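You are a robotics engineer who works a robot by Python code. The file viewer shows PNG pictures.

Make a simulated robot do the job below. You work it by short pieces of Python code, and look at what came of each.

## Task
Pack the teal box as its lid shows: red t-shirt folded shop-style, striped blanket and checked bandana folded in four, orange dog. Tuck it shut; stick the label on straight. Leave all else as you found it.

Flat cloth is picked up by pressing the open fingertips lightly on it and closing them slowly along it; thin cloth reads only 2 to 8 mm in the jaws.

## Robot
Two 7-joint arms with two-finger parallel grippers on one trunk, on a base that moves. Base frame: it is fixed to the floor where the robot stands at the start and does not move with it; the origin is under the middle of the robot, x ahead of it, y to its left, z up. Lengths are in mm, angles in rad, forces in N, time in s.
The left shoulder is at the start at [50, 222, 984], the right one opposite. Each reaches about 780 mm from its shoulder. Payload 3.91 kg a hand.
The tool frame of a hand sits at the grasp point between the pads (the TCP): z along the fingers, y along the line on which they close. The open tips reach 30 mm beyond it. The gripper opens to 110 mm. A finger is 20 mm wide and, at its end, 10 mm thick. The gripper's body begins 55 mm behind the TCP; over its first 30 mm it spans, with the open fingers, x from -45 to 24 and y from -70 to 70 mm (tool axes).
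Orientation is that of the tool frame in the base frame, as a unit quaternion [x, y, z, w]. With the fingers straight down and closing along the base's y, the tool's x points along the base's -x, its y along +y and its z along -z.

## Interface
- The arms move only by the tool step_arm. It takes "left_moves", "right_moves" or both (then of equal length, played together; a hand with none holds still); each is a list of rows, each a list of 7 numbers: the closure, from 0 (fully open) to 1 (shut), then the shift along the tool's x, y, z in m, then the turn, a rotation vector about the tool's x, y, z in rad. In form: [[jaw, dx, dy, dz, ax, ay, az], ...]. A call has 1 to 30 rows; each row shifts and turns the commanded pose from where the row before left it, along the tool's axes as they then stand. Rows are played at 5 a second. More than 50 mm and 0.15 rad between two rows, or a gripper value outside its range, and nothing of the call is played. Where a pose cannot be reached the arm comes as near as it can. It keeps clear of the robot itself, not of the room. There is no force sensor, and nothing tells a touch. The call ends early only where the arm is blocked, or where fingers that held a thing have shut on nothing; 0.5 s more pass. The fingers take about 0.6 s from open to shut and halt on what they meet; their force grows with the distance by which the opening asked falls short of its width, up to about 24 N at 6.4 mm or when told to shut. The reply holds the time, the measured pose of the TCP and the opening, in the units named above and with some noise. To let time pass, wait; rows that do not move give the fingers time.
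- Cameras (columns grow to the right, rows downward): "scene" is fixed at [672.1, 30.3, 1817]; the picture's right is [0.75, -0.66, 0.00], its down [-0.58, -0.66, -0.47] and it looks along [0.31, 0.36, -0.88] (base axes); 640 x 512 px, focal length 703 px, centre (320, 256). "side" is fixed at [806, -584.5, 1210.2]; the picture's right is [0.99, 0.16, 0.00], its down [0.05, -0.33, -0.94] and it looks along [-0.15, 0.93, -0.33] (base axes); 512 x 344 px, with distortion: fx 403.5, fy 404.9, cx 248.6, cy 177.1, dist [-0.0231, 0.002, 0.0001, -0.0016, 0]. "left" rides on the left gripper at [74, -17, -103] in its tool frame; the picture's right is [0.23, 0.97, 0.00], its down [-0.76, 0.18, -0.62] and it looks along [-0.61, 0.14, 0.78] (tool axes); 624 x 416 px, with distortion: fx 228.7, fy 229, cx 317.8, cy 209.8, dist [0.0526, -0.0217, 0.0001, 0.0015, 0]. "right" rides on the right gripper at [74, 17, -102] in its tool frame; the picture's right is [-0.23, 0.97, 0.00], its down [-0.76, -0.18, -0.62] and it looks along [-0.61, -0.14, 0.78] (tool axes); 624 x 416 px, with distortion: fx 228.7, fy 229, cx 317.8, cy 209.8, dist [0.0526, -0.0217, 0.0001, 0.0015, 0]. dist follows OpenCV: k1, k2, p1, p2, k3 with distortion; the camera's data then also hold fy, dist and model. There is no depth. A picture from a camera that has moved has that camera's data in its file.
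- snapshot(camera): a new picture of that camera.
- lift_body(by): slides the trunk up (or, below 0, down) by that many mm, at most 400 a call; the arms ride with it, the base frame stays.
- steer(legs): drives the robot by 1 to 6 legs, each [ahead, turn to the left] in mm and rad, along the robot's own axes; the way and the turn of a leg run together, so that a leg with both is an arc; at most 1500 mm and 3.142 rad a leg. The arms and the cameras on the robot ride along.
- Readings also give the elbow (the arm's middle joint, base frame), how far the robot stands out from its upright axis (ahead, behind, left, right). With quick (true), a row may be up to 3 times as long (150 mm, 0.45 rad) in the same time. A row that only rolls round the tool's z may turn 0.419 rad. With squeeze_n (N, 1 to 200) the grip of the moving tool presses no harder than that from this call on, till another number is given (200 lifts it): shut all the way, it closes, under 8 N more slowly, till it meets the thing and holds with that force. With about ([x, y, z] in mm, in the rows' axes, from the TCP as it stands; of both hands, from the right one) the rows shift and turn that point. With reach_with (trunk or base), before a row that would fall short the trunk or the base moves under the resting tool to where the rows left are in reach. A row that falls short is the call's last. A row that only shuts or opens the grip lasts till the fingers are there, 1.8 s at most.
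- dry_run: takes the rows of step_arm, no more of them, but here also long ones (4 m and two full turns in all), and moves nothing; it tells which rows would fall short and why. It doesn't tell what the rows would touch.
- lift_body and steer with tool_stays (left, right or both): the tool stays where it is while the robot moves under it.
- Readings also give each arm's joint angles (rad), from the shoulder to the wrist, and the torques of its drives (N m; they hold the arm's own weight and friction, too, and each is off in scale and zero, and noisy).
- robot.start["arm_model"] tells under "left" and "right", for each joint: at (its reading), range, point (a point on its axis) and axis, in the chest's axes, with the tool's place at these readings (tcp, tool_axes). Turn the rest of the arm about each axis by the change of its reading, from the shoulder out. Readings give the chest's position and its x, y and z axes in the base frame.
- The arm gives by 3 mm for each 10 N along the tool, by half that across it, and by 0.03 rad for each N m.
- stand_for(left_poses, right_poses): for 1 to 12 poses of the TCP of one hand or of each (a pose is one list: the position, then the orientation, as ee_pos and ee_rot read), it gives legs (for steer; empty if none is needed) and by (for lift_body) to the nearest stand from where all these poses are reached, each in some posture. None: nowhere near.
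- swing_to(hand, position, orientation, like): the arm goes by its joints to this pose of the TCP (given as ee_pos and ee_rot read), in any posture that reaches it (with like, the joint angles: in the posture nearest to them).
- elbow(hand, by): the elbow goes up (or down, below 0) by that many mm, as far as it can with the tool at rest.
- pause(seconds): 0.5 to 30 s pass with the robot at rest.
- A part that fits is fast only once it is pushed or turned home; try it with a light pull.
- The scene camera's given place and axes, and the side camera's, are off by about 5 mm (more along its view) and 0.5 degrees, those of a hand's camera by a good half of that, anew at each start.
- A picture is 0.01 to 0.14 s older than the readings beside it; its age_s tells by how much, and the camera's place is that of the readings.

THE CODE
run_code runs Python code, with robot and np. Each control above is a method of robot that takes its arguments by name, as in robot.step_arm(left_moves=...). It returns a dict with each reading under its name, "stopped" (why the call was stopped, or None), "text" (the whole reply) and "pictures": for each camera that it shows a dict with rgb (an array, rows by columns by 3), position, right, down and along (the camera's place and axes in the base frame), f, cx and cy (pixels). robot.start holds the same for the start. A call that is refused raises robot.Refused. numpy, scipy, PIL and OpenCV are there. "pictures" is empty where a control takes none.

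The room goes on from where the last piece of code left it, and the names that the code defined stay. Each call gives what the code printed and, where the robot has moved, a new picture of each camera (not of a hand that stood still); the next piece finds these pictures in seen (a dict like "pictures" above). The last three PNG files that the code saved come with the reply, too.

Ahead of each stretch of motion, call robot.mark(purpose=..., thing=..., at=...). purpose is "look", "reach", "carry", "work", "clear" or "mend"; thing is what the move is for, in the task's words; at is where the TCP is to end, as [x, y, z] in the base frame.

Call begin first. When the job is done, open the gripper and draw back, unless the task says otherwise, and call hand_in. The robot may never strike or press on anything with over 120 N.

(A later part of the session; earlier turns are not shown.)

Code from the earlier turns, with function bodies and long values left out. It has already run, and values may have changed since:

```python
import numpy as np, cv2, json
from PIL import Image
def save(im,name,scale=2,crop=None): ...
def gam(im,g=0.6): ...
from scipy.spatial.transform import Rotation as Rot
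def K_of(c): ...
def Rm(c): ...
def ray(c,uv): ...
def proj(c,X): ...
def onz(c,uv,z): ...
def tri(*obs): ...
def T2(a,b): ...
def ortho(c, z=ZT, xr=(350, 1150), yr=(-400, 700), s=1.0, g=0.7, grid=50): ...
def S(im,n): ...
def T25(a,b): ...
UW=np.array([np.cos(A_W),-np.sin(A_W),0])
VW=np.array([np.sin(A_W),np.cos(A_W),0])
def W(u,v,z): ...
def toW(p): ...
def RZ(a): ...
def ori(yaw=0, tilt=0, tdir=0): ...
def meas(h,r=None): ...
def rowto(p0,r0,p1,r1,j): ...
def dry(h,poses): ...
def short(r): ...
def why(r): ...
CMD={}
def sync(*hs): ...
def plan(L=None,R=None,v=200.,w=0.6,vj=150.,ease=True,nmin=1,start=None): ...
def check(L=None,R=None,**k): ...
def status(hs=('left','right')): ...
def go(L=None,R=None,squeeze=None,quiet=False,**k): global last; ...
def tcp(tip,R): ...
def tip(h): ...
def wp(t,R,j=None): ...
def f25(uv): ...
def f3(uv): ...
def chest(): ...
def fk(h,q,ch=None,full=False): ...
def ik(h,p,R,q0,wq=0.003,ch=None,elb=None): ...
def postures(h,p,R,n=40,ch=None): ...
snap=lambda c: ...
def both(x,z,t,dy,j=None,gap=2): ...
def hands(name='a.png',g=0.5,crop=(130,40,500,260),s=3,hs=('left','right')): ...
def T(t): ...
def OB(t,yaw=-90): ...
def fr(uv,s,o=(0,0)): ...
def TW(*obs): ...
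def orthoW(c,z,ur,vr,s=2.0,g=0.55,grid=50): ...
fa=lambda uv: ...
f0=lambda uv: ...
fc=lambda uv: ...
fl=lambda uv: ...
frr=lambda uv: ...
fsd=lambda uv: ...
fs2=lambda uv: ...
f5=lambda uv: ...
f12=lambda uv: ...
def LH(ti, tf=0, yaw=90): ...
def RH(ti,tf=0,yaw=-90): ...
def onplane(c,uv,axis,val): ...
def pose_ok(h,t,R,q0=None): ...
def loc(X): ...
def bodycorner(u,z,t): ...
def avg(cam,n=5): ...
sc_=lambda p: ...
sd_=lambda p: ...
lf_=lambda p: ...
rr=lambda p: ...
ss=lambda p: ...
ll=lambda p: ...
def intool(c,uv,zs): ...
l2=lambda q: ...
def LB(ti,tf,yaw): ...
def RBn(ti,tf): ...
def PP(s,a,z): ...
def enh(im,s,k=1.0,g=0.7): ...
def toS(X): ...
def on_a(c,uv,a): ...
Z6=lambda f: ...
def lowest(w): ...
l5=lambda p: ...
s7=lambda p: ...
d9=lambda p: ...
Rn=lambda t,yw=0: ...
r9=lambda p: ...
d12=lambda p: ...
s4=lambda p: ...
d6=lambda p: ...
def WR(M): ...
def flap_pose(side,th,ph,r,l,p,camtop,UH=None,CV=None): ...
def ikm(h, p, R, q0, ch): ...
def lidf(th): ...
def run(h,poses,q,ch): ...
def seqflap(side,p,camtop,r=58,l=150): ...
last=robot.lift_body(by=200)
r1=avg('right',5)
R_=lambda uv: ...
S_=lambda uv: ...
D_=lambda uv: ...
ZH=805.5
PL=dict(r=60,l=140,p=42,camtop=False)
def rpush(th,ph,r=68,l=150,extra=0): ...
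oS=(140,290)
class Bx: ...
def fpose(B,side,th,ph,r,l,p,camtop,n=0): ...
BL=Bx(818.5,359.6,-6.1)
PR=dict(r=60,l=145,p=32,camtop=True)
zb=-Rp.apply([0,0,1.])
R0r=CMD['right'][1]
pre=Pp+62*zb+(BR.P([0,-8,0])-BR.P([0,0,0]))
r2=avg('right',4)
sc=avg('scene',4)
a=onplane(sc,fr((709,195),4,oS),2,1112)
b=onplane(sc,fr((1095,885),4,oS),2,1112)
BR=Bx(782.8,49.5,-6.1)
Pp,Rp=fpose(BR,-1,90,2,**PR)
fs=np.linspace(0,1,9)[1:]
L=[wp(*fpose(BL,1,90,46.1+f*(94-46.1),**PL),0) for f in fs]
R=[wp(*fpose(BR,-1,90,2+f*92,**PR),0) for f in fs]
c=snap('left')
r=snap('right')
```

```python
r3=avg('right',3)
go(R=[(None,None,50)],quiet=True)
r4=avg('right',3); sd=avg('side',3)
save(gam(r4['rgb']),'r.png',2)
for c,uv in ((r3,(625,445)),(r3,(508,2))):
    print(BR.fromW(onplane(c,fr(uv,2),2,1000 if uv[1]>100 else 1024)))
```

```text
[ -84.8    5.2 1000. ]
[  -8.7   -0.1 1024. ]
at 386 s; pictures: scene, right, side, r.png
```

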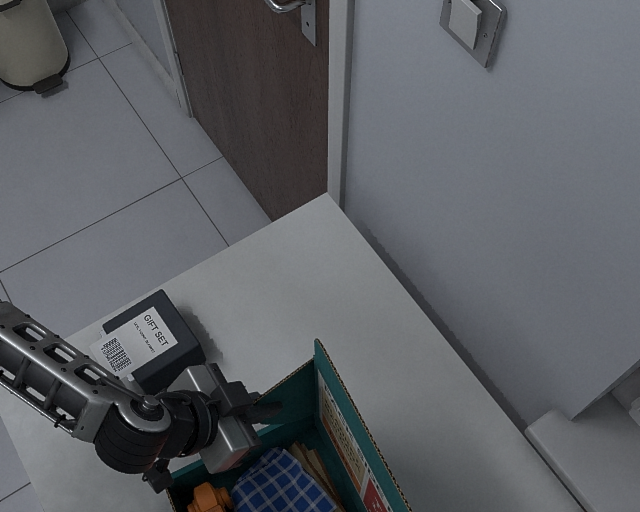

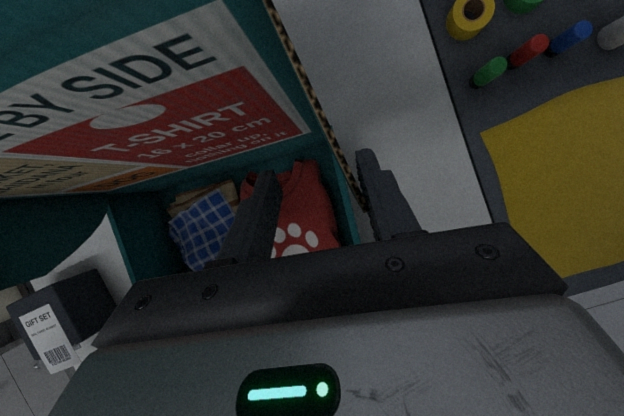

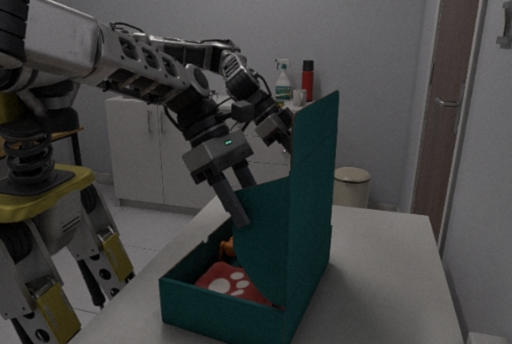

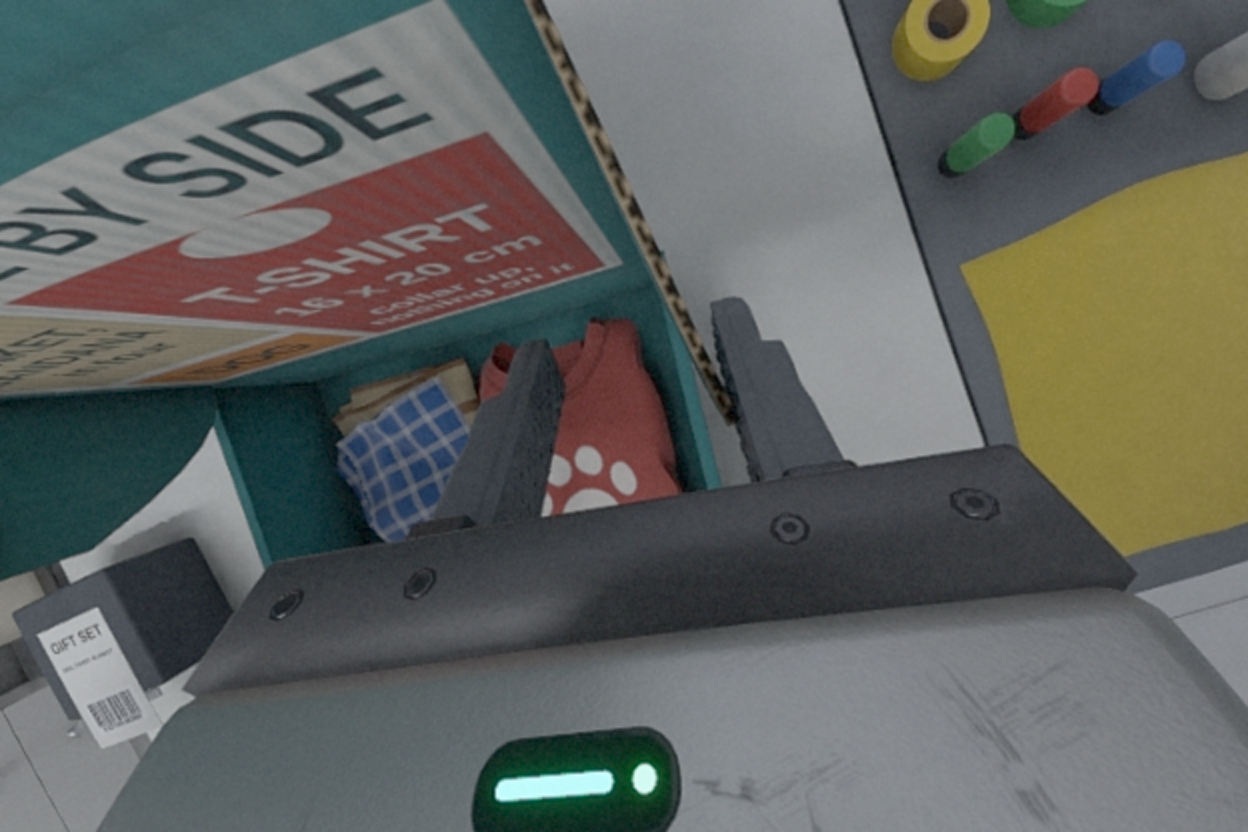

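```python
print(BR.fromW(onplane(r4,fr((731,420),2),2,1000)),BR.fromW(onplane(r4,fr((536,2),2),2,1024)))
def gpts(h,j):
    g=lambda a,b,n:np.linspace(a,b,n)
    def box(xs,ys,zs): return np.array([[x,y,z] for x in xs for y in ys for z in zs])
    d={}
    for s,n in ((1,'f+'),(-1,'f-')):
        d[n]=np.r_[box(g(-10,10,5),s*g(j/2,j/2+10,3),g(10,30,6)),box(g(-10,10,5),s*g(j/2,j/2+17,4),g(-55,10,14))]
    d['body']=box(g(-45,24,8),g(-70,70,15),g(-85,-55,4))
    cy=17 if h=='right' else -17
    d['cam']=box(g(56,96,5),g(cy-20,cy+20,5),g(-128,-85,5))
    d['wrist']=np.array([[45*np.cos(a),45*np.sin(a),z] for a in g(0,6.28,16) for z in g(-230,-85,8)])
    return d
FLAP=np.array([(5,0),(13,18),(28,35),(58,58),(104,85),(194,85),(221,0)],float)
def boxpts(th,phL,phR,be):
    """box frame, origin at hinge centre"""
    el,nin=lidf(th); H=np.array([0,0,ZH]); ev=np.array([0,1.,0]); d={}
    d['lid']=np.array([H+l*el+v*ev for l in np.linspace(0,228,58) for v in np.linspace(-156,156,79)])
    b=np.radians(be); ef=np.cos(b)*el+np.sin(b)*nin
    d['front']=np.array([H+228*el+s*ef+v*ev for s in np.linspace(0,79,27) for v in np.linspace(-153,153,103)])
    lr=[(l,r) for l in np.arange(4,222,2.) for r in np.arange(0,86,2.) if r<=np.interp(l,FLAP[:,0],FLAP[:,1])]
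    for s,n,ph in ((1,'sL',phL),(-1,'sR',phR)):
        f=np.radians(ph); er=np.cos(f)*s*ev+np.sin(f)*nin
        d[n]=np.array([H+s*156*ev+l*el+r*er for l,r in lr])
    d['wall']=np.array([[u,v,z] for z in (806,780,750) for u in np.linspace(-235,0,60) for v in (-167,-161,161,167)]+[[-234,v,z] for z in (806,790,775,760,745,730) for v in np.linspace(-167,167,84)])
    return d
from scipy.spatial import cKDTree
def clear(h,w,B,st,lim=14):
    p,R,j=w; out={}; bp=boxpts(*st); tr={k:cKDTree(v) for k,v in bp.items()}
    for k,pts in gpts(h,j).items():
        X=p+R.apply(pts); Xw=np.c_[X@UW,X@VW,X[:,2]]; Xb=(Xw-B.o)@B.M
        for kk,t in tr.items():
            dd=t.query(Xb)[0].min()
            if dd<lim: out[k+'/'+kk]=round(float(dd),1)
    return out
BC=Bx(799.5,204.6,-6.1)
def rhold(th,ph,psi,t,j,r=62,l=147):
    R=BR.turn(Rot.from_euler('z',-(94-psi),degrees=True)*RH(t,0))
    el,nin=lidf(th); f=np.radians(ph); ev=np.array([0,1.,0])
    er=-np.cos(f)*ev+np.sin(f)*nin; ni=np.cos(f)*nin+np.sin(f)*ev
    O=BR.P([0,0,ZH]); T=lambda x:BR.P(x)-BR.P([0,0,0])
    c=O+l*T(el)+r*T(er)                     # inner tip edge of the outer finger goes here
    fp=R.apply(gpts('right',j)['f+']-np.array([0,j/2,30.]))
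    rr=(c+fp-O)@T(er); sup=((fp@T(ni))[rr<85]).max()
    c=c-(sup+1.5-min(1.0,psi/20))*T(ni)
    return (c-R.apply([0,j/2,30.]),R,j)
print((rhold(90,94,0,32,50)[1]*CMD['right'][1].inv()).magnitude())
seq=[(90,88,12,34,50),(89,93,28,39,50),(86,94,46,45,50),(81,94,62,50,50),(74,94,76,53,50),(66,94,86,54,50),(57,94,92,54,50),(47,94,94,54,50)]
R=[rhold(*s) for s in seq]; L=[wp(*fpose(BL,1,s[0],94,**PL),0) for s in seq]
for s,w,wl in zip(seq,R,L): print(s,np.round(BR.to(w[0]+w[1].apply([0,0,30]))),clear('right',w,BC,(s[0],94,s[1],0),25),'| L',clear('left',(wl[0],wl[1],3),BC,(s[0],94,s[1],0),30))
check(L=L,R=R,w=0.6)
```

```text
[ -84.8  -18.3 1000. ] [  -9.9   -3.3 1024. ]
2.475311205108502e-16
(90, 88, 12, 34, 50) [-65.  21. 952.] {'f+/sR': 1.1} | L {'f+/sL': 1.5, 'f-/sL': 1.6, 'body/sL': 27.2}
(89, 93, 28, 39, 50) [-75.  22. 951.] {'f+/sR': 1.3} | L {'f+/sL': 1.5, 'f-/sL': 1.5, 'body/sL': 27.2}
(86, 94, 46, 45, 50) [-89.  17. 948.] {'f+/sR': 0.9} | L {'f+/sL': 1.5, 'f-/sL': 1.5, 'body/sL': 27.1}
(81, 94, 62, 50, 50) [-106.   11.  941.] {'f+/sR': 0.5, 'f-/sR': 24.6} | L {'f+/sL': 1.5, 'f-/sL': 1.5, 'body/sL': 27.0}
(74, 94, 76, 53, 50) [-124.    6.  930.] {'f+/sR': 0.8, 'f-/sR': 21.5} | L {'f+/sL': 1.5, 'f-/sL': 1.5, 'body/sL': 26.8}
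(66, 94, 86, 54, 50) [-141.    1.  914.] {'f+/sR': 0.7, 'f-/sR': 18.8} | L {'f+/sL': 1.5, 'f-/sL': 1.5, 'body/sL': 26.7}
(57, 94, 92, 54, 50) [-157.   -2.  895.] {'f+/sR': 0.7, 'f-/sR': 15.4} | L {'f+/sL': 1.5, 'f-/sL': 1.5, 'body/sL': 26.6}
(47, 94, 94, 54, 50) [-171.   -3.  870.] {'f+/sR': 0.6, 'f-/sR': 10.2} | L {'f+/sL': 1.5, 'f-/sL': 1.5, 'body/sL': 26.5, 'cam/wall': 22.1}
dry 17 rows: every row is in reach
at 386 s; pictures: scene, side
```

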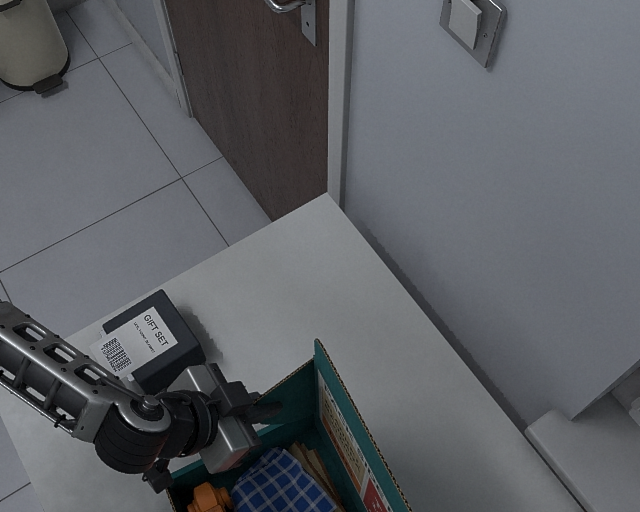

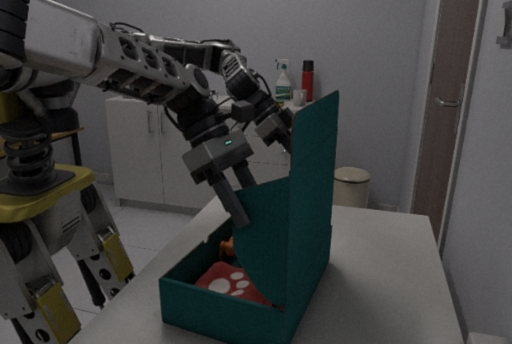

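```python
def planeimg(c,O,ex,ey,xr,yr,s=4,step=20):
    xs=np.arange(xr[0],xr[1],1/s); ys=np.arange(yr[1],yr[0],-1/s); X,Y=np.meshgrid(xs,ys)
    P=O+X.reshape(-1,1)*ex+Y.reshape(-1,1)*ey; uv=proj(c,P).astype(np.float32)
    im=cv2.remap(c['rgb'],uv[:,0].reshape(X.shape),uv[:,1].reshape(X.shape),cv2.INTER_CUBIC); im=gam(im,0.55).copy()
    for x in np.arange(np.ceil(xr[0]/step)*step,xr[1],step):
        i=int((x-xr[0])*s); im[:,i]=(im[:,i]*0.6+np.array([255,255,0])*0.4).astype(np.uint8); cv2.putText(im,str(int(x)),(i+2,12),0,0.45,(255,255,0),1)
    for y in np.arange(np.ceil(yr[0]/step)*step,yr[1],step):
        i=min(int((yr[1]-y)*s),im.shape[0]-1); im[i]=(im[i]*0.6+np.array([255,255,0])*0.4).astype(np.uint8); cv2.putText(im,str(int(y)),(2,i-2),0,0.45,(255,255,0),1)
    return im
T=lambda x:BR.P(x)-BR.P([0,0,0]); f=np.radians(79)
im=planeimg(sd,BR.P([0,0,ZH]),T([np.sin(f),np.cos(f),0]),np.array([0,0,1.]),(-110,30),(-20,240))
Image.fromarray(im).save('a.png')
im=planeimg(r1,W(818.5,47.6,ZH),W(0,1,0),np.array([0,0,1.]),(-110,30),(-20,240)); Image.fromarray(im).save('b.png')
for th in (46,44,42,40,38,36):
    wl=wp(*fpose(BL,1,th,94,**PL),3); print(th,clear('left',wl,BC,(th,94,94,105),30),clear('right',rhold(th,94,94,54,50),BC,(th,94,94,0),30))
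```

```text
46 {'f+/front': 22.9, 'f+/sL': 1.5, 'f-/front': 21.8, 'f-/sL': 1.5, 'body/front': 18.5, 'body/sL': 26.5, 'cam/wall': 21.3} {'f+/sR': 0.6, 'f-/sR': 9.5}
44 {'f+/front': 23.0, 'f+/sL': 1.5, 'f-/front': 21.9, 'f-/sL': 1.5, 'body/front': 18.5, 'body/sL': 26.5, 'cam/wall': 21.1, 'wrist/wall': 25.7} {'f+/sR': 0.7, 'f-/sR': 8.1}
42 {'f+/front': 23.0, 'f+/sL': 1.5, 'f-/front': 22.0, 'f-/sL': 1.5, 'body/front': 18.5, 'body/sL': 26.5, 'body/wall': 23.8, 'cam/wall': 20.8, 'wrist/wall': 22.9} {'f+/sR': 1.1, 'f-/sR': 6.7}
40 {'f+/front': 23.1, 'f+/sL': 1.5, 'f+/wall': 29.9, 'f-/front': 22.1, 'f-/sL': 1.5, 'body/front': 18.6, 'body/sL': 26.6, 'body/wall': 15.8, 'cam/wall': 19.5, 'wrist/wall': 21.8} {'f+/sR': 0.8, 'f-/sR': 5.4}
38 {'f+/front': 23.2, 'f+/sL': 1.5, 'f+/wall': 21.8, 'f-/front': 22.1, 'f-/sL': 1.5, 'f-/wall': 23.5, 'body/front': 18.6, 'body/sL': 26.6, 'body/wall': 7.9, 'cam/wall': 17.2, 'wrist/wall': 22.0} {'f+/sR': 0.5, 'f-/sR': 4.2}
36 {'f+/front': 23.3, 'f+/sL': 1.5, 'f+/wall': 13.7, 'f-/front': 22.2, 'f-/sL': 1.5, 'f-/wall': 15.5, 'body/front': 18.6, 'body/sL': 26.6, 'body/wall': 1.8, 'cam/wall': 15.4, 'wrist/wall': 21.3} {'f+/sR': 0.6, 'f+/wall': 27.5, 'f-/sR': 3.2, 'f-/wall': 27.5}
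at 386 s; pictures: a.png, b.png
```

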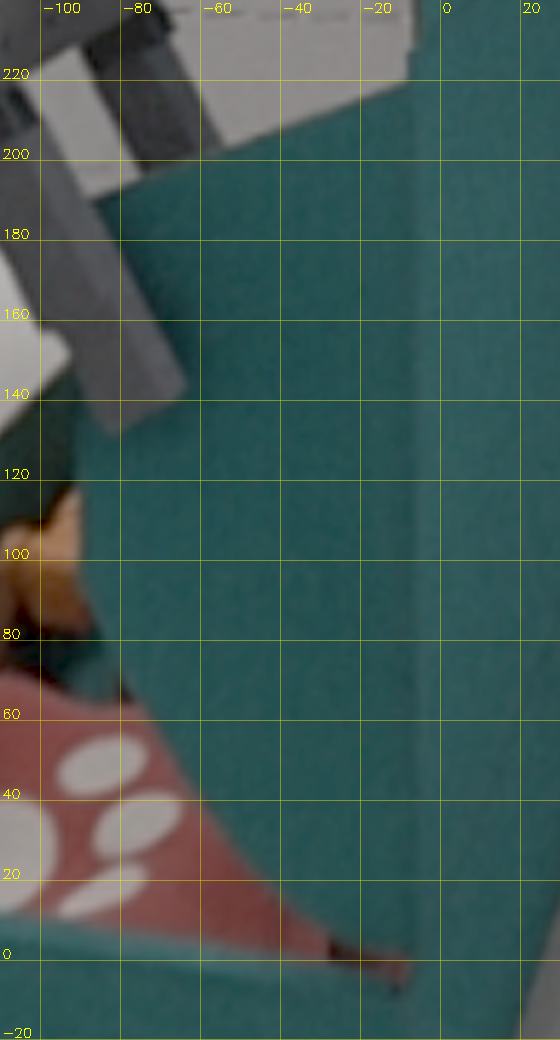

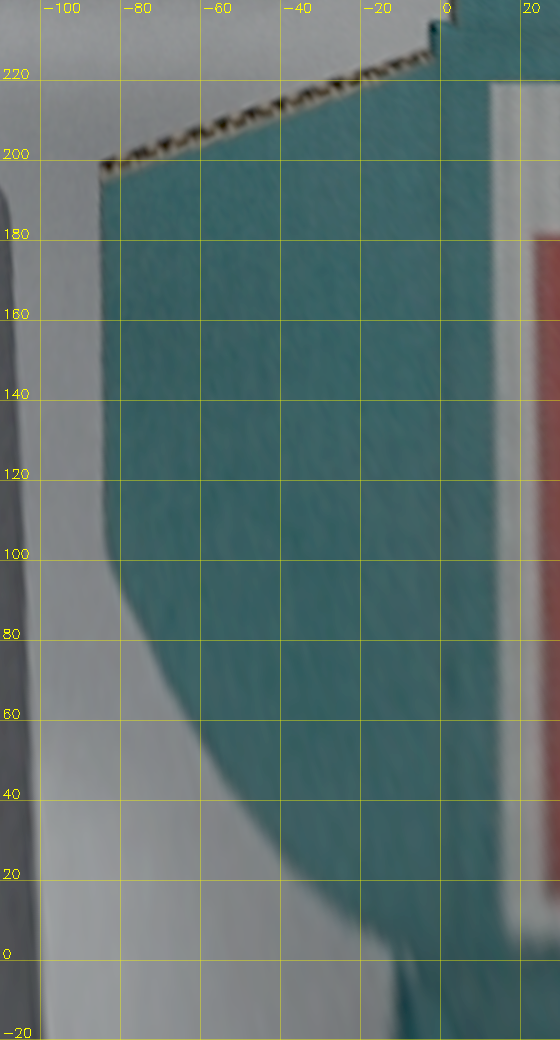

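```python
FLAP=np.array([(0,0),(3,12),(9,22),(25,40),(55,61),(100,84),(194,85),(223,0)],float)
seq=[(90,89,12,34,50),(89,94,28,39,50),(86,95,46,45,50),(81,95,62,50,50),(73,95,77,53,50),(62,94.5,88,54,50)]
R=[rhold(*s) for s in seq]; L=[wp(*fpose(BL,1,s[0],94,**PL),0) for s in seq]
robot.mark(purpose='work',thing="teal box: lower the lid with the side flaps going inside",at=list(map(float,tcp(*fpose(BL,1,43,94,**PL)))))
go(L=L,R=R,w=0.6)
c=snap('left'); save(gam(c['rgb']),'c.png',2)
r=snap('right'); save(gam(r['rgb']),'r.png',2)
sd=avg('side',3); save(enh(sd['rgb'][70:344,100:390],4),'b.png',1)
```

```text
left tcp [714.9 280.3 913.2] err [0.92 0.18 1.9 ] rot err mrad [-10.29 -13.98   3.14] grip 2.4 | q [1.033, 0.857, -1.789, 2.129, -0.403, -1.227, 1.829] | tq [7.96, 0.05, 4.59, 3.36, -0.28, 0.12, -0.28] elbow [500.0, 582.0, 1074.0]
right tcp [628.6 -39.4 924. ] err [-1.36 -0.46  0.34] rot err mrad [ 2.63  2.83 -4.22] grip 50.2 | q [1.412, 1.241, -1.916, 1.974, -0.808, 0.469, -1.272] | tq [13.42, 0.05, 6.16, 1.59, 0.44, -0.21, -0.08] elbow [371.0, -344.0, 1160.0]
t 390.0 chest [243.2, 163.8, 1184.9]
at 390 s; pictures: scene, right, left, side, c.png, r.png, b.png
```

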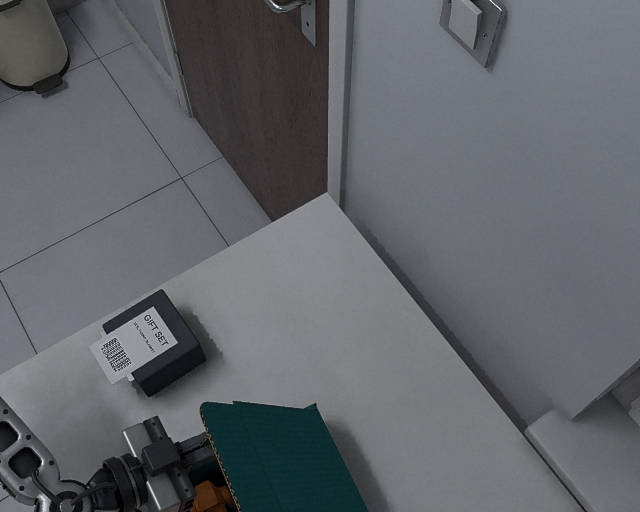

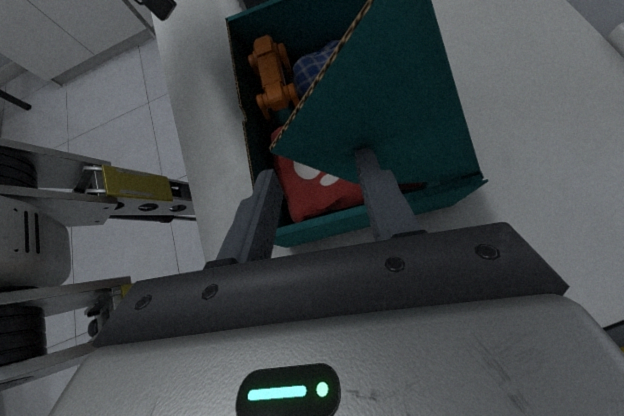

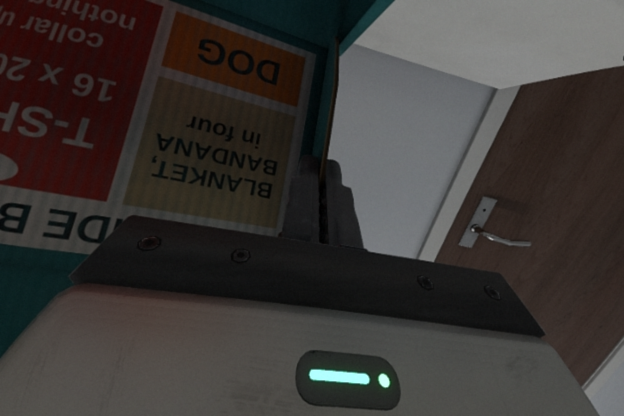

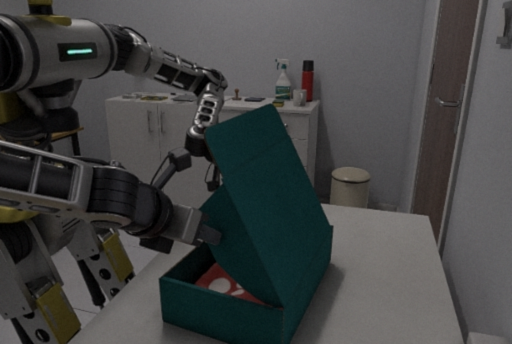

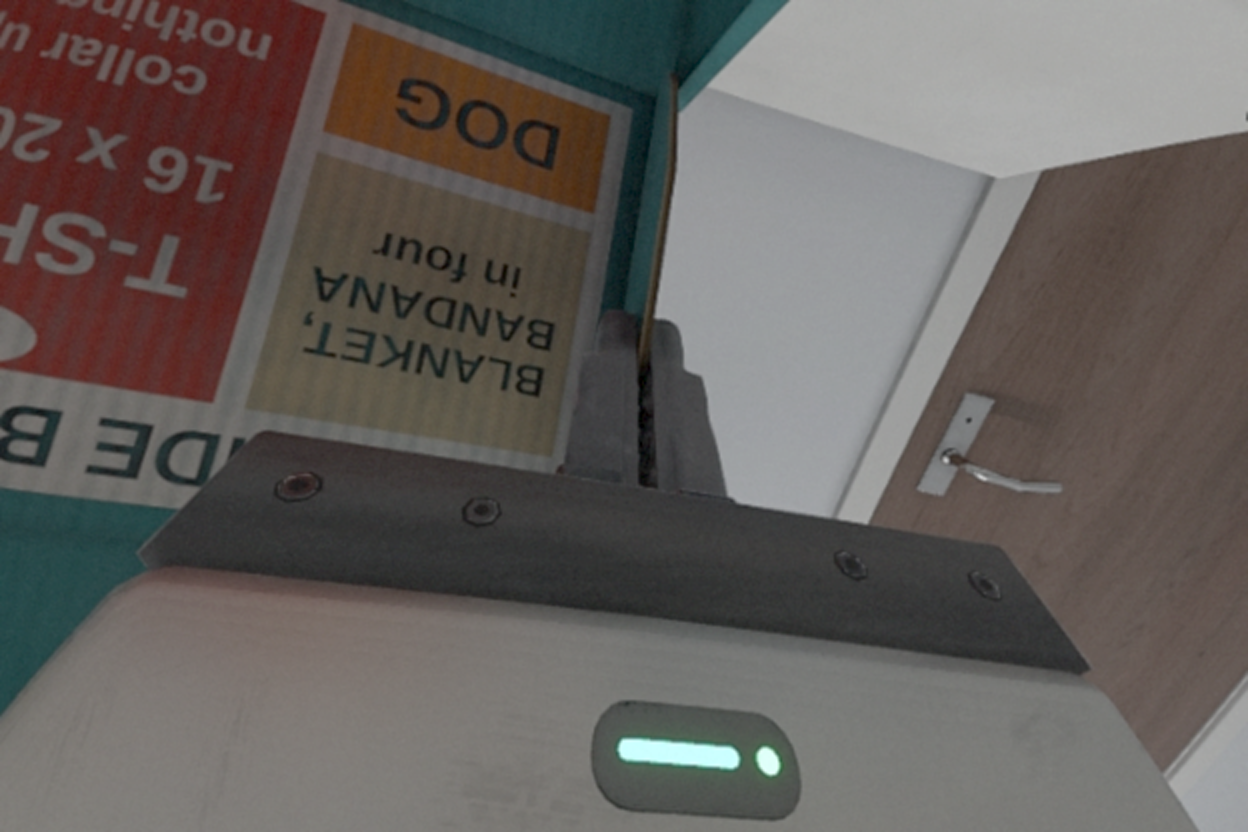

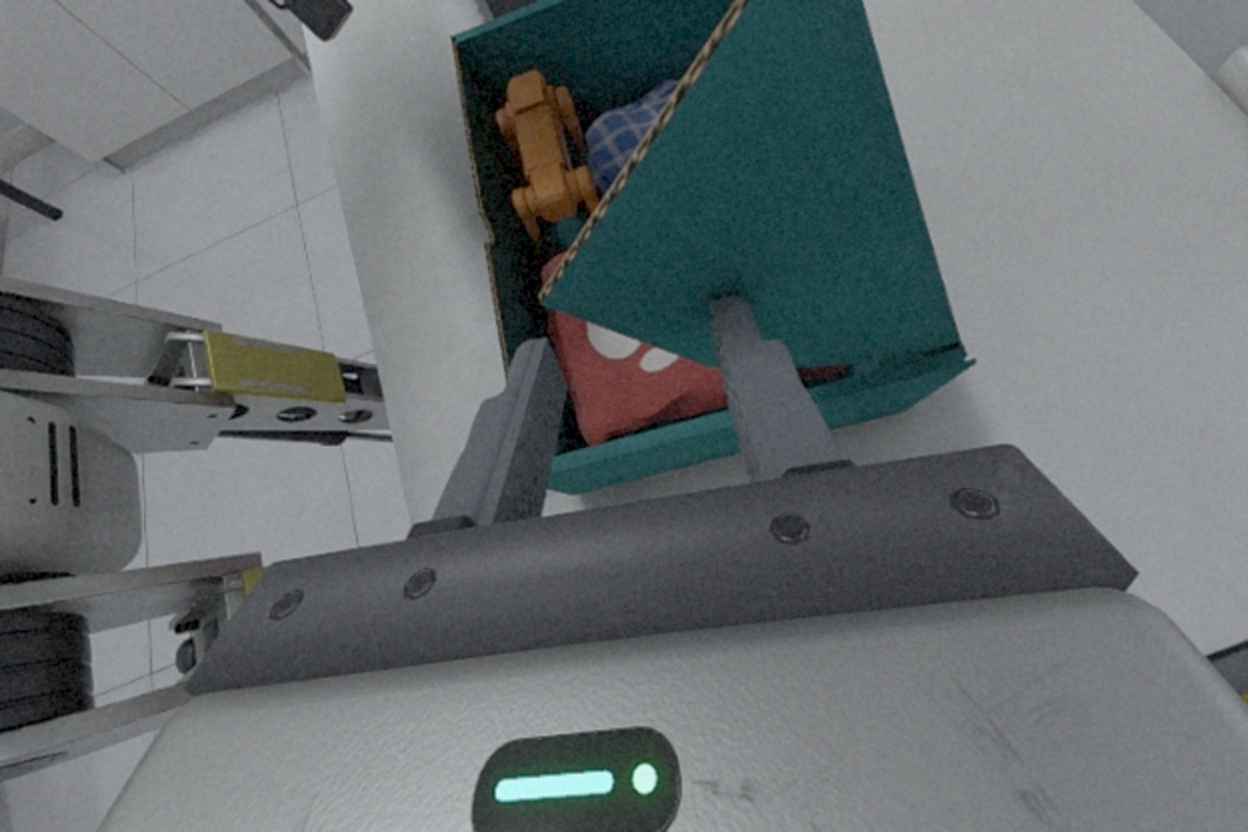

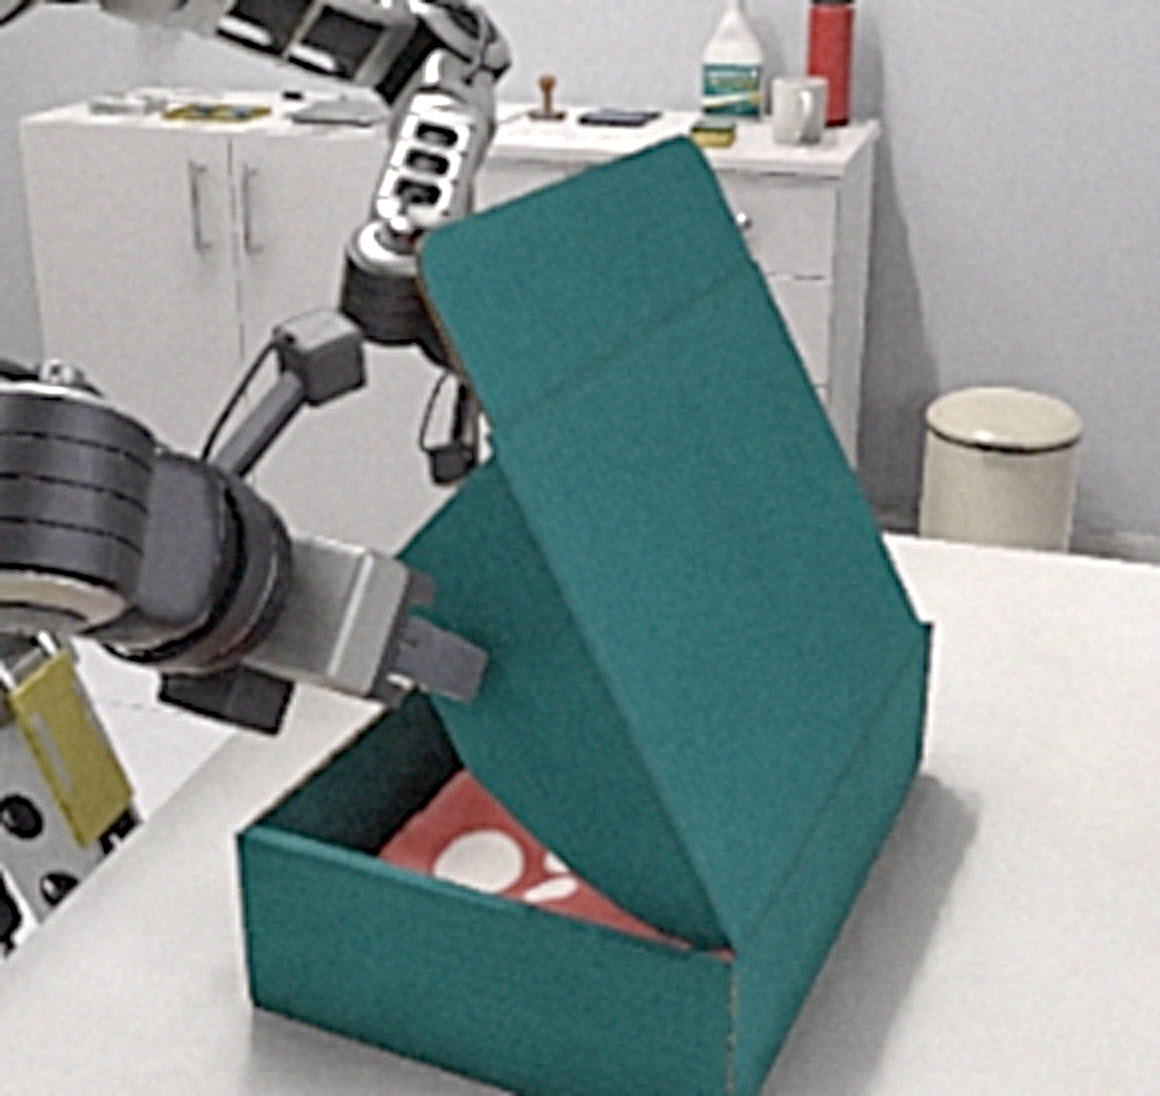

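```python
seq=[(55,94,92,54,50),(48,93.5,94,54,50),(42,93,94,54,50)]
R=[rhold(*s) for s in seq]; L=[wp(*fpose(BL,1,s[0],93.5,**PL),0) for s in seq]
go(L=L,R=R,w=0.4)
c=snap('left'); save(gam(c['rgb']),'c.png',2)
r5=avg('right',3); save(gam(r5['rgb']),'r.png',2)
sd=avg('side',3); sc=avg('scene',3); save(enh(sd['rgb'][70:344,100:390],4),'b.png',1)
```

```text
left tcp [687.3 287.3 856.5] err [-0.23  0.12  1.8 ] rot err mrad [-11.43 -12.89  -4.98] grip 2.4 | q [0.789, 0.757, -1.892, 1.841, -1.054, -1.37, 2.189] | tq [7.31, 0.54, 3.59, 3.06, -0.37, 0.16, -0.23] elbow [479.0, 562.0, 1018.0]
right tcp [603.7 -37.9 875.5] err [-1.36 -0.05  0.29] rot err mrad [-1.48  2.66 -6.79] grip 50.2 | q [1.237, 1.21, -1.869, 1.908, -0.723, 0.501, -1.524] | tq [13.21, 1.06, 5.92, 2.43, 0.47, -0.12, -0.1] elbow [374.0, -340.0, 1137.0]
t 391.7 chest [242.9, 163.8, 1183.4]
at 392 s; pictures: scene, right, left, side, c.png, r.png, b.png
```

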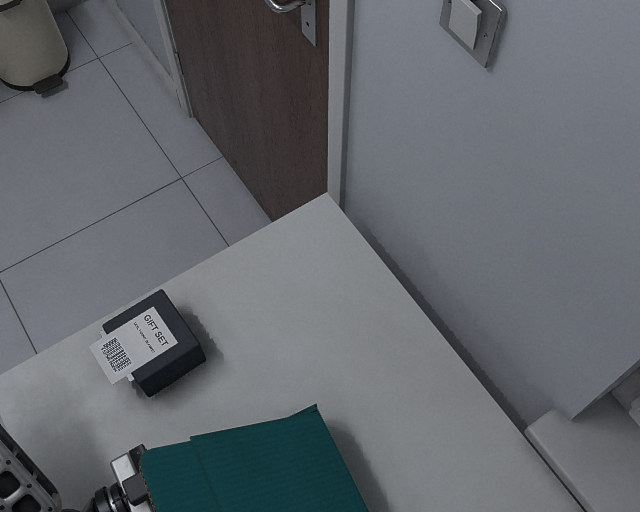

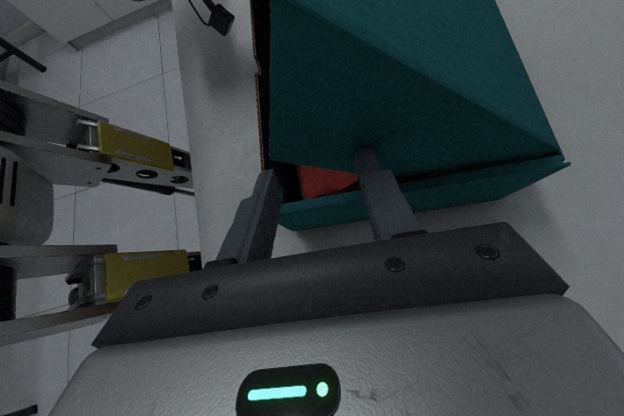

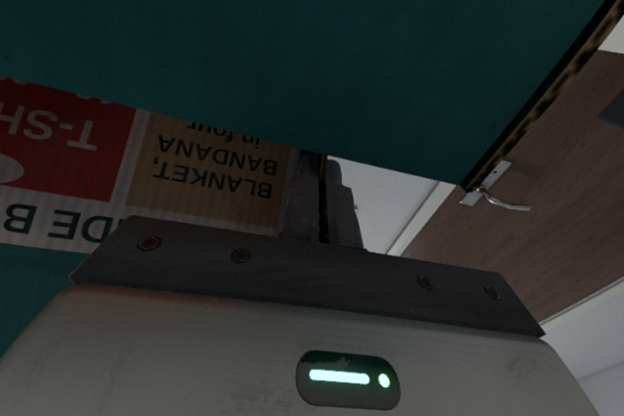

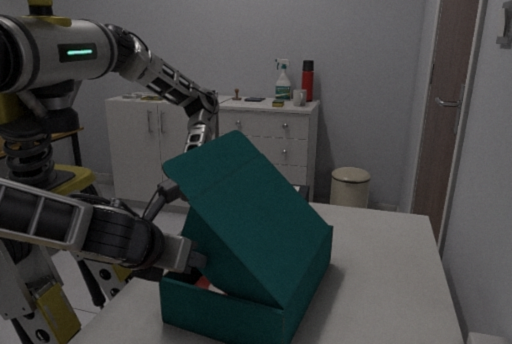

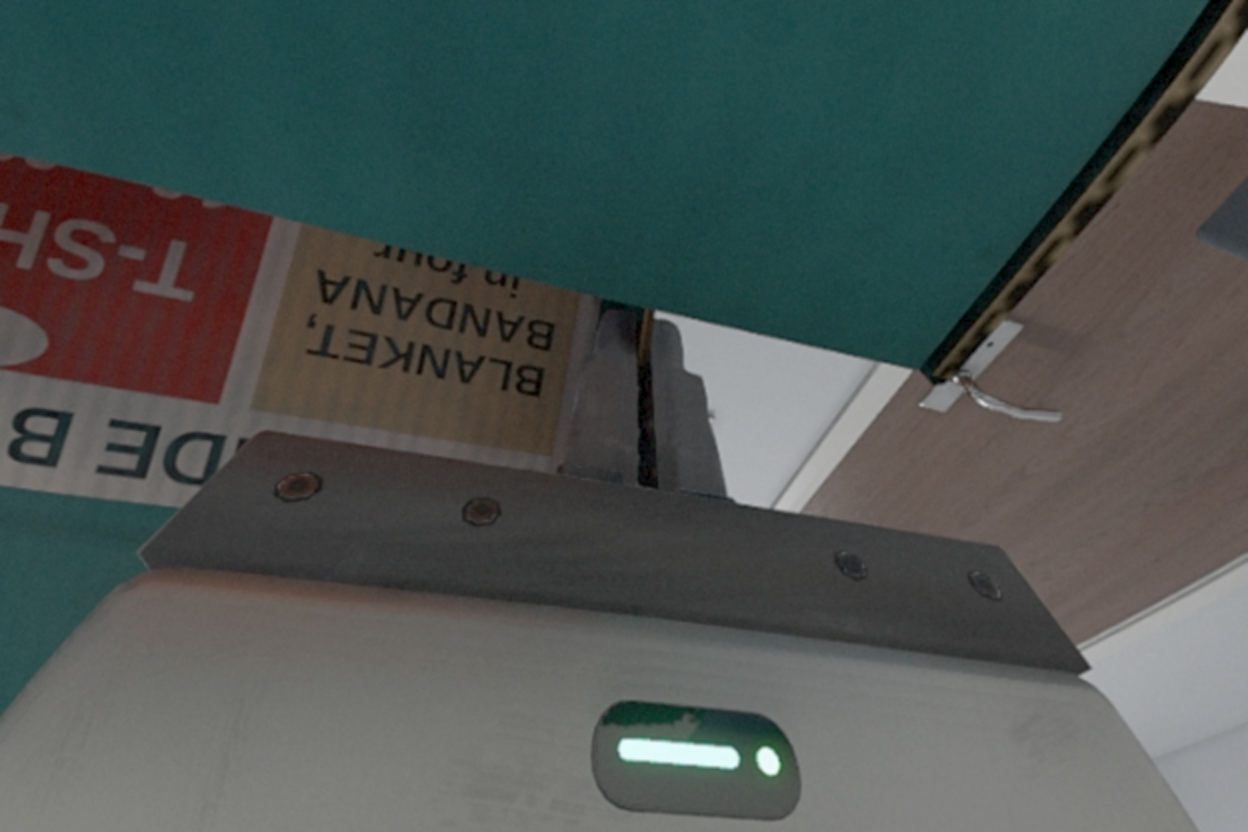

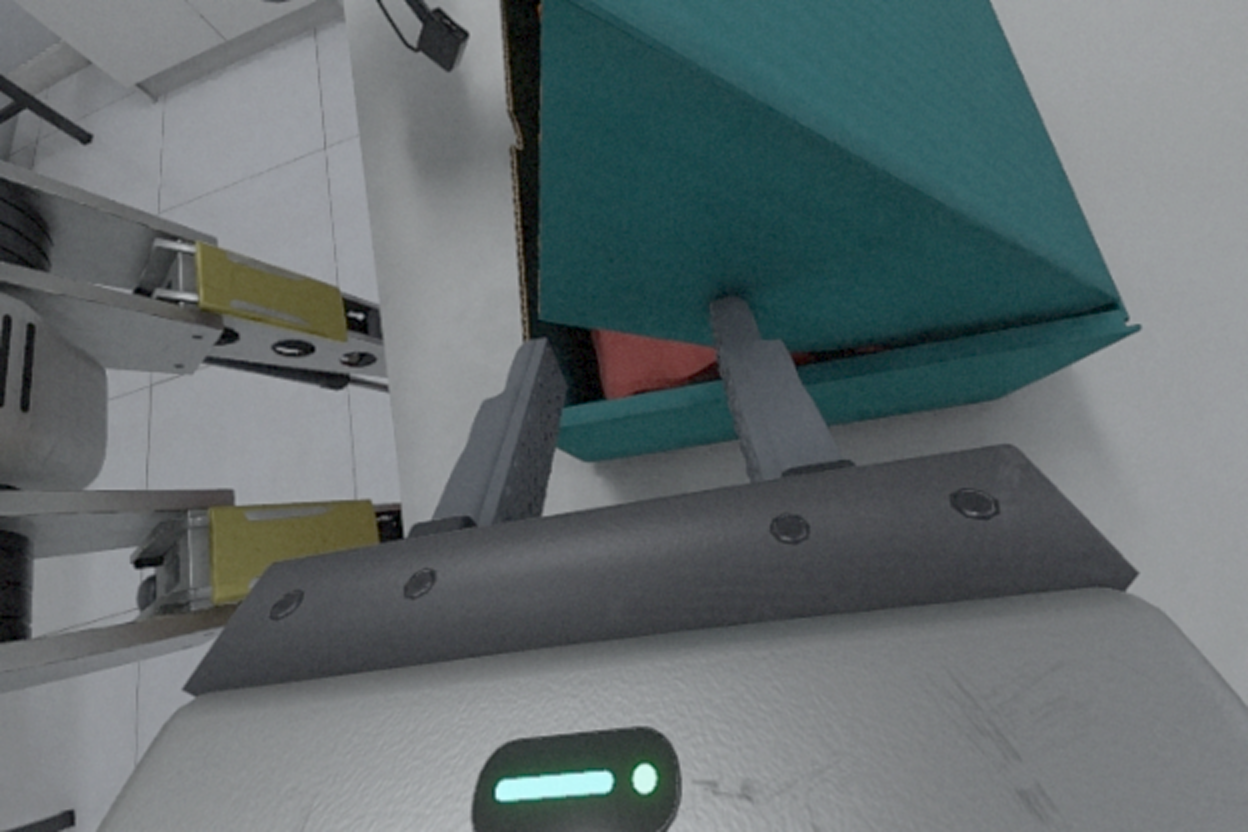

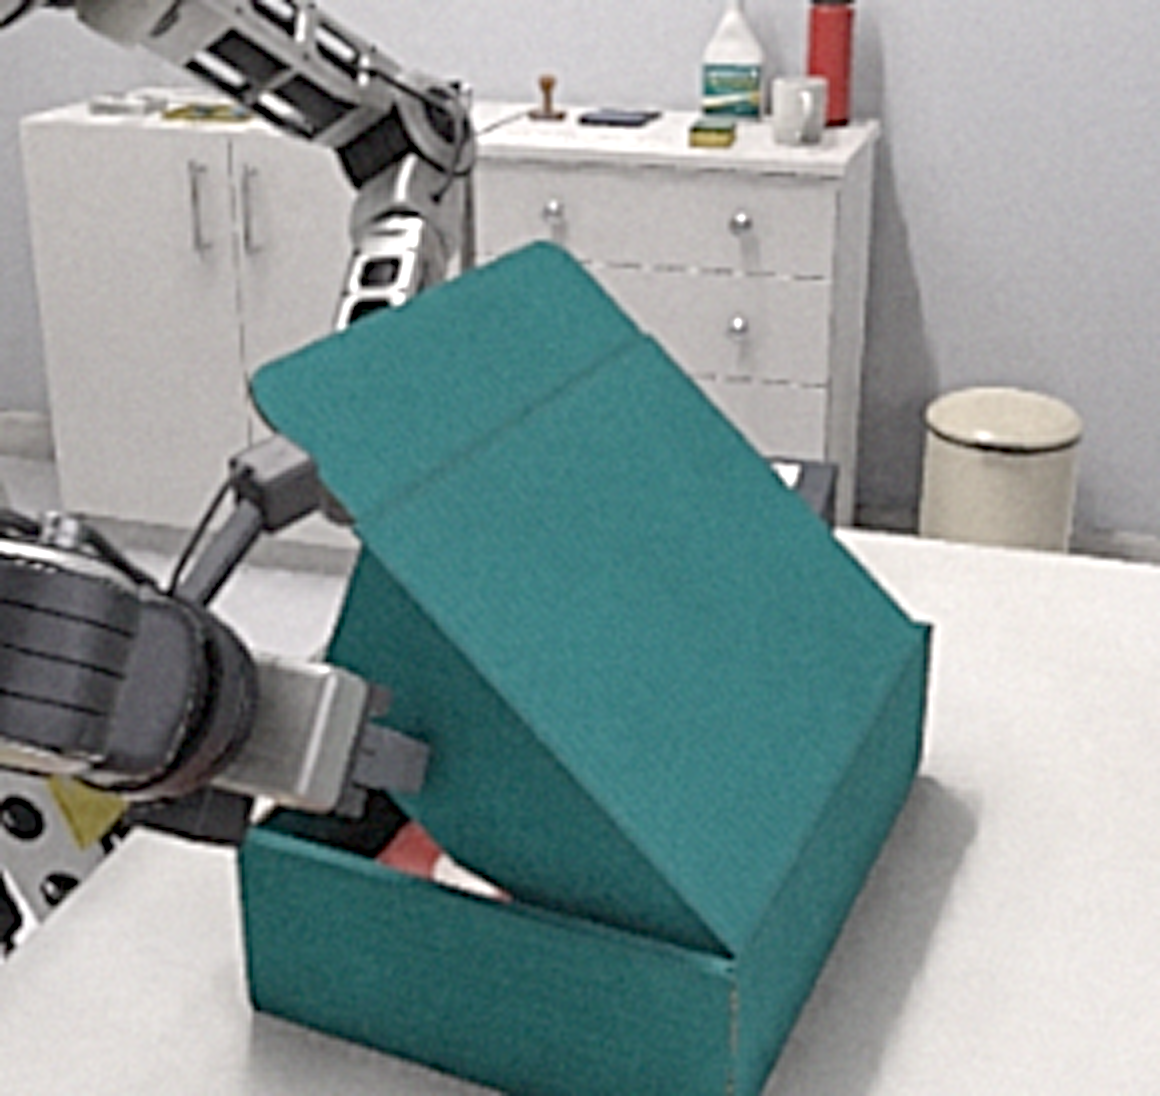

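```python
def seg(B,a,b,n=12): return np.array([B.P(np.array(a)+(np.array(b)-np.array(a))*t) for t in np.linspace(0,1,n)])
def model(B,th,be,lc=229,fl=79):
    el,nin=lidf(th); H=np.array([0,0,ZH]); ev=np.array([0,1.,0]); b=np.radians(be); ef=np.cos(b)*el+np.sin(b)*nin; C=H+lc*el
    S=[]
    for s in (1,-1):
        S+=[seg(B,H+s*156*ev,C+s*156*ev),seg(B,C+s*153*ev,C+s*153*ev+fl*ef),seg(B,[1.5,s*167.5,806],[-234.5,s*167.5,806]),seg(B,[-234.5,s*167.5,806],[-234.5,s*167.5,711.2])]
    S+=[seg(B,C-156*ev,C+156*ev),seg(B,C-153*ev+fl*ef,C+153*ev+fl*ef),seg(B,[-233,-167.5,806],[-233,167.5,806])]
    return S
def overlay(c,S,crop,s,name,g=0.55):
    x0,y0,x1,y1=crop; im=gam(cv2.resize(c['rgb'][y0:y1,x0:x1],None,fx=s,fy=s,interpolation=cv2.INTER_CUBIC),g).copy()
    for P in S:
        uv=proj(c,P); ok=uv[:,0]>-900; uv=((uv-[x0,y0]+.5)*s-.5).round().astype(int)
        for i in range(len(uv)):
            if ok[i]: cv2.circle(im,tuple(map(int,uv[i])),2,(255,60,60),-1)
    Image.fromarray(im).save(name)
BC=Bx(800.0,204.6,-6.1)
S=model(BC,42.5,0)
overlay(sc,S,(110,380,400,512),4,'a.png'); overlay(sd,S,(130,110,360,344),4,'b.png'); overlay(r5,S,(200,0,600,260),3,'r.png')
```

```text
at 392 s; pictures: a.png, b.png, r.png
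```

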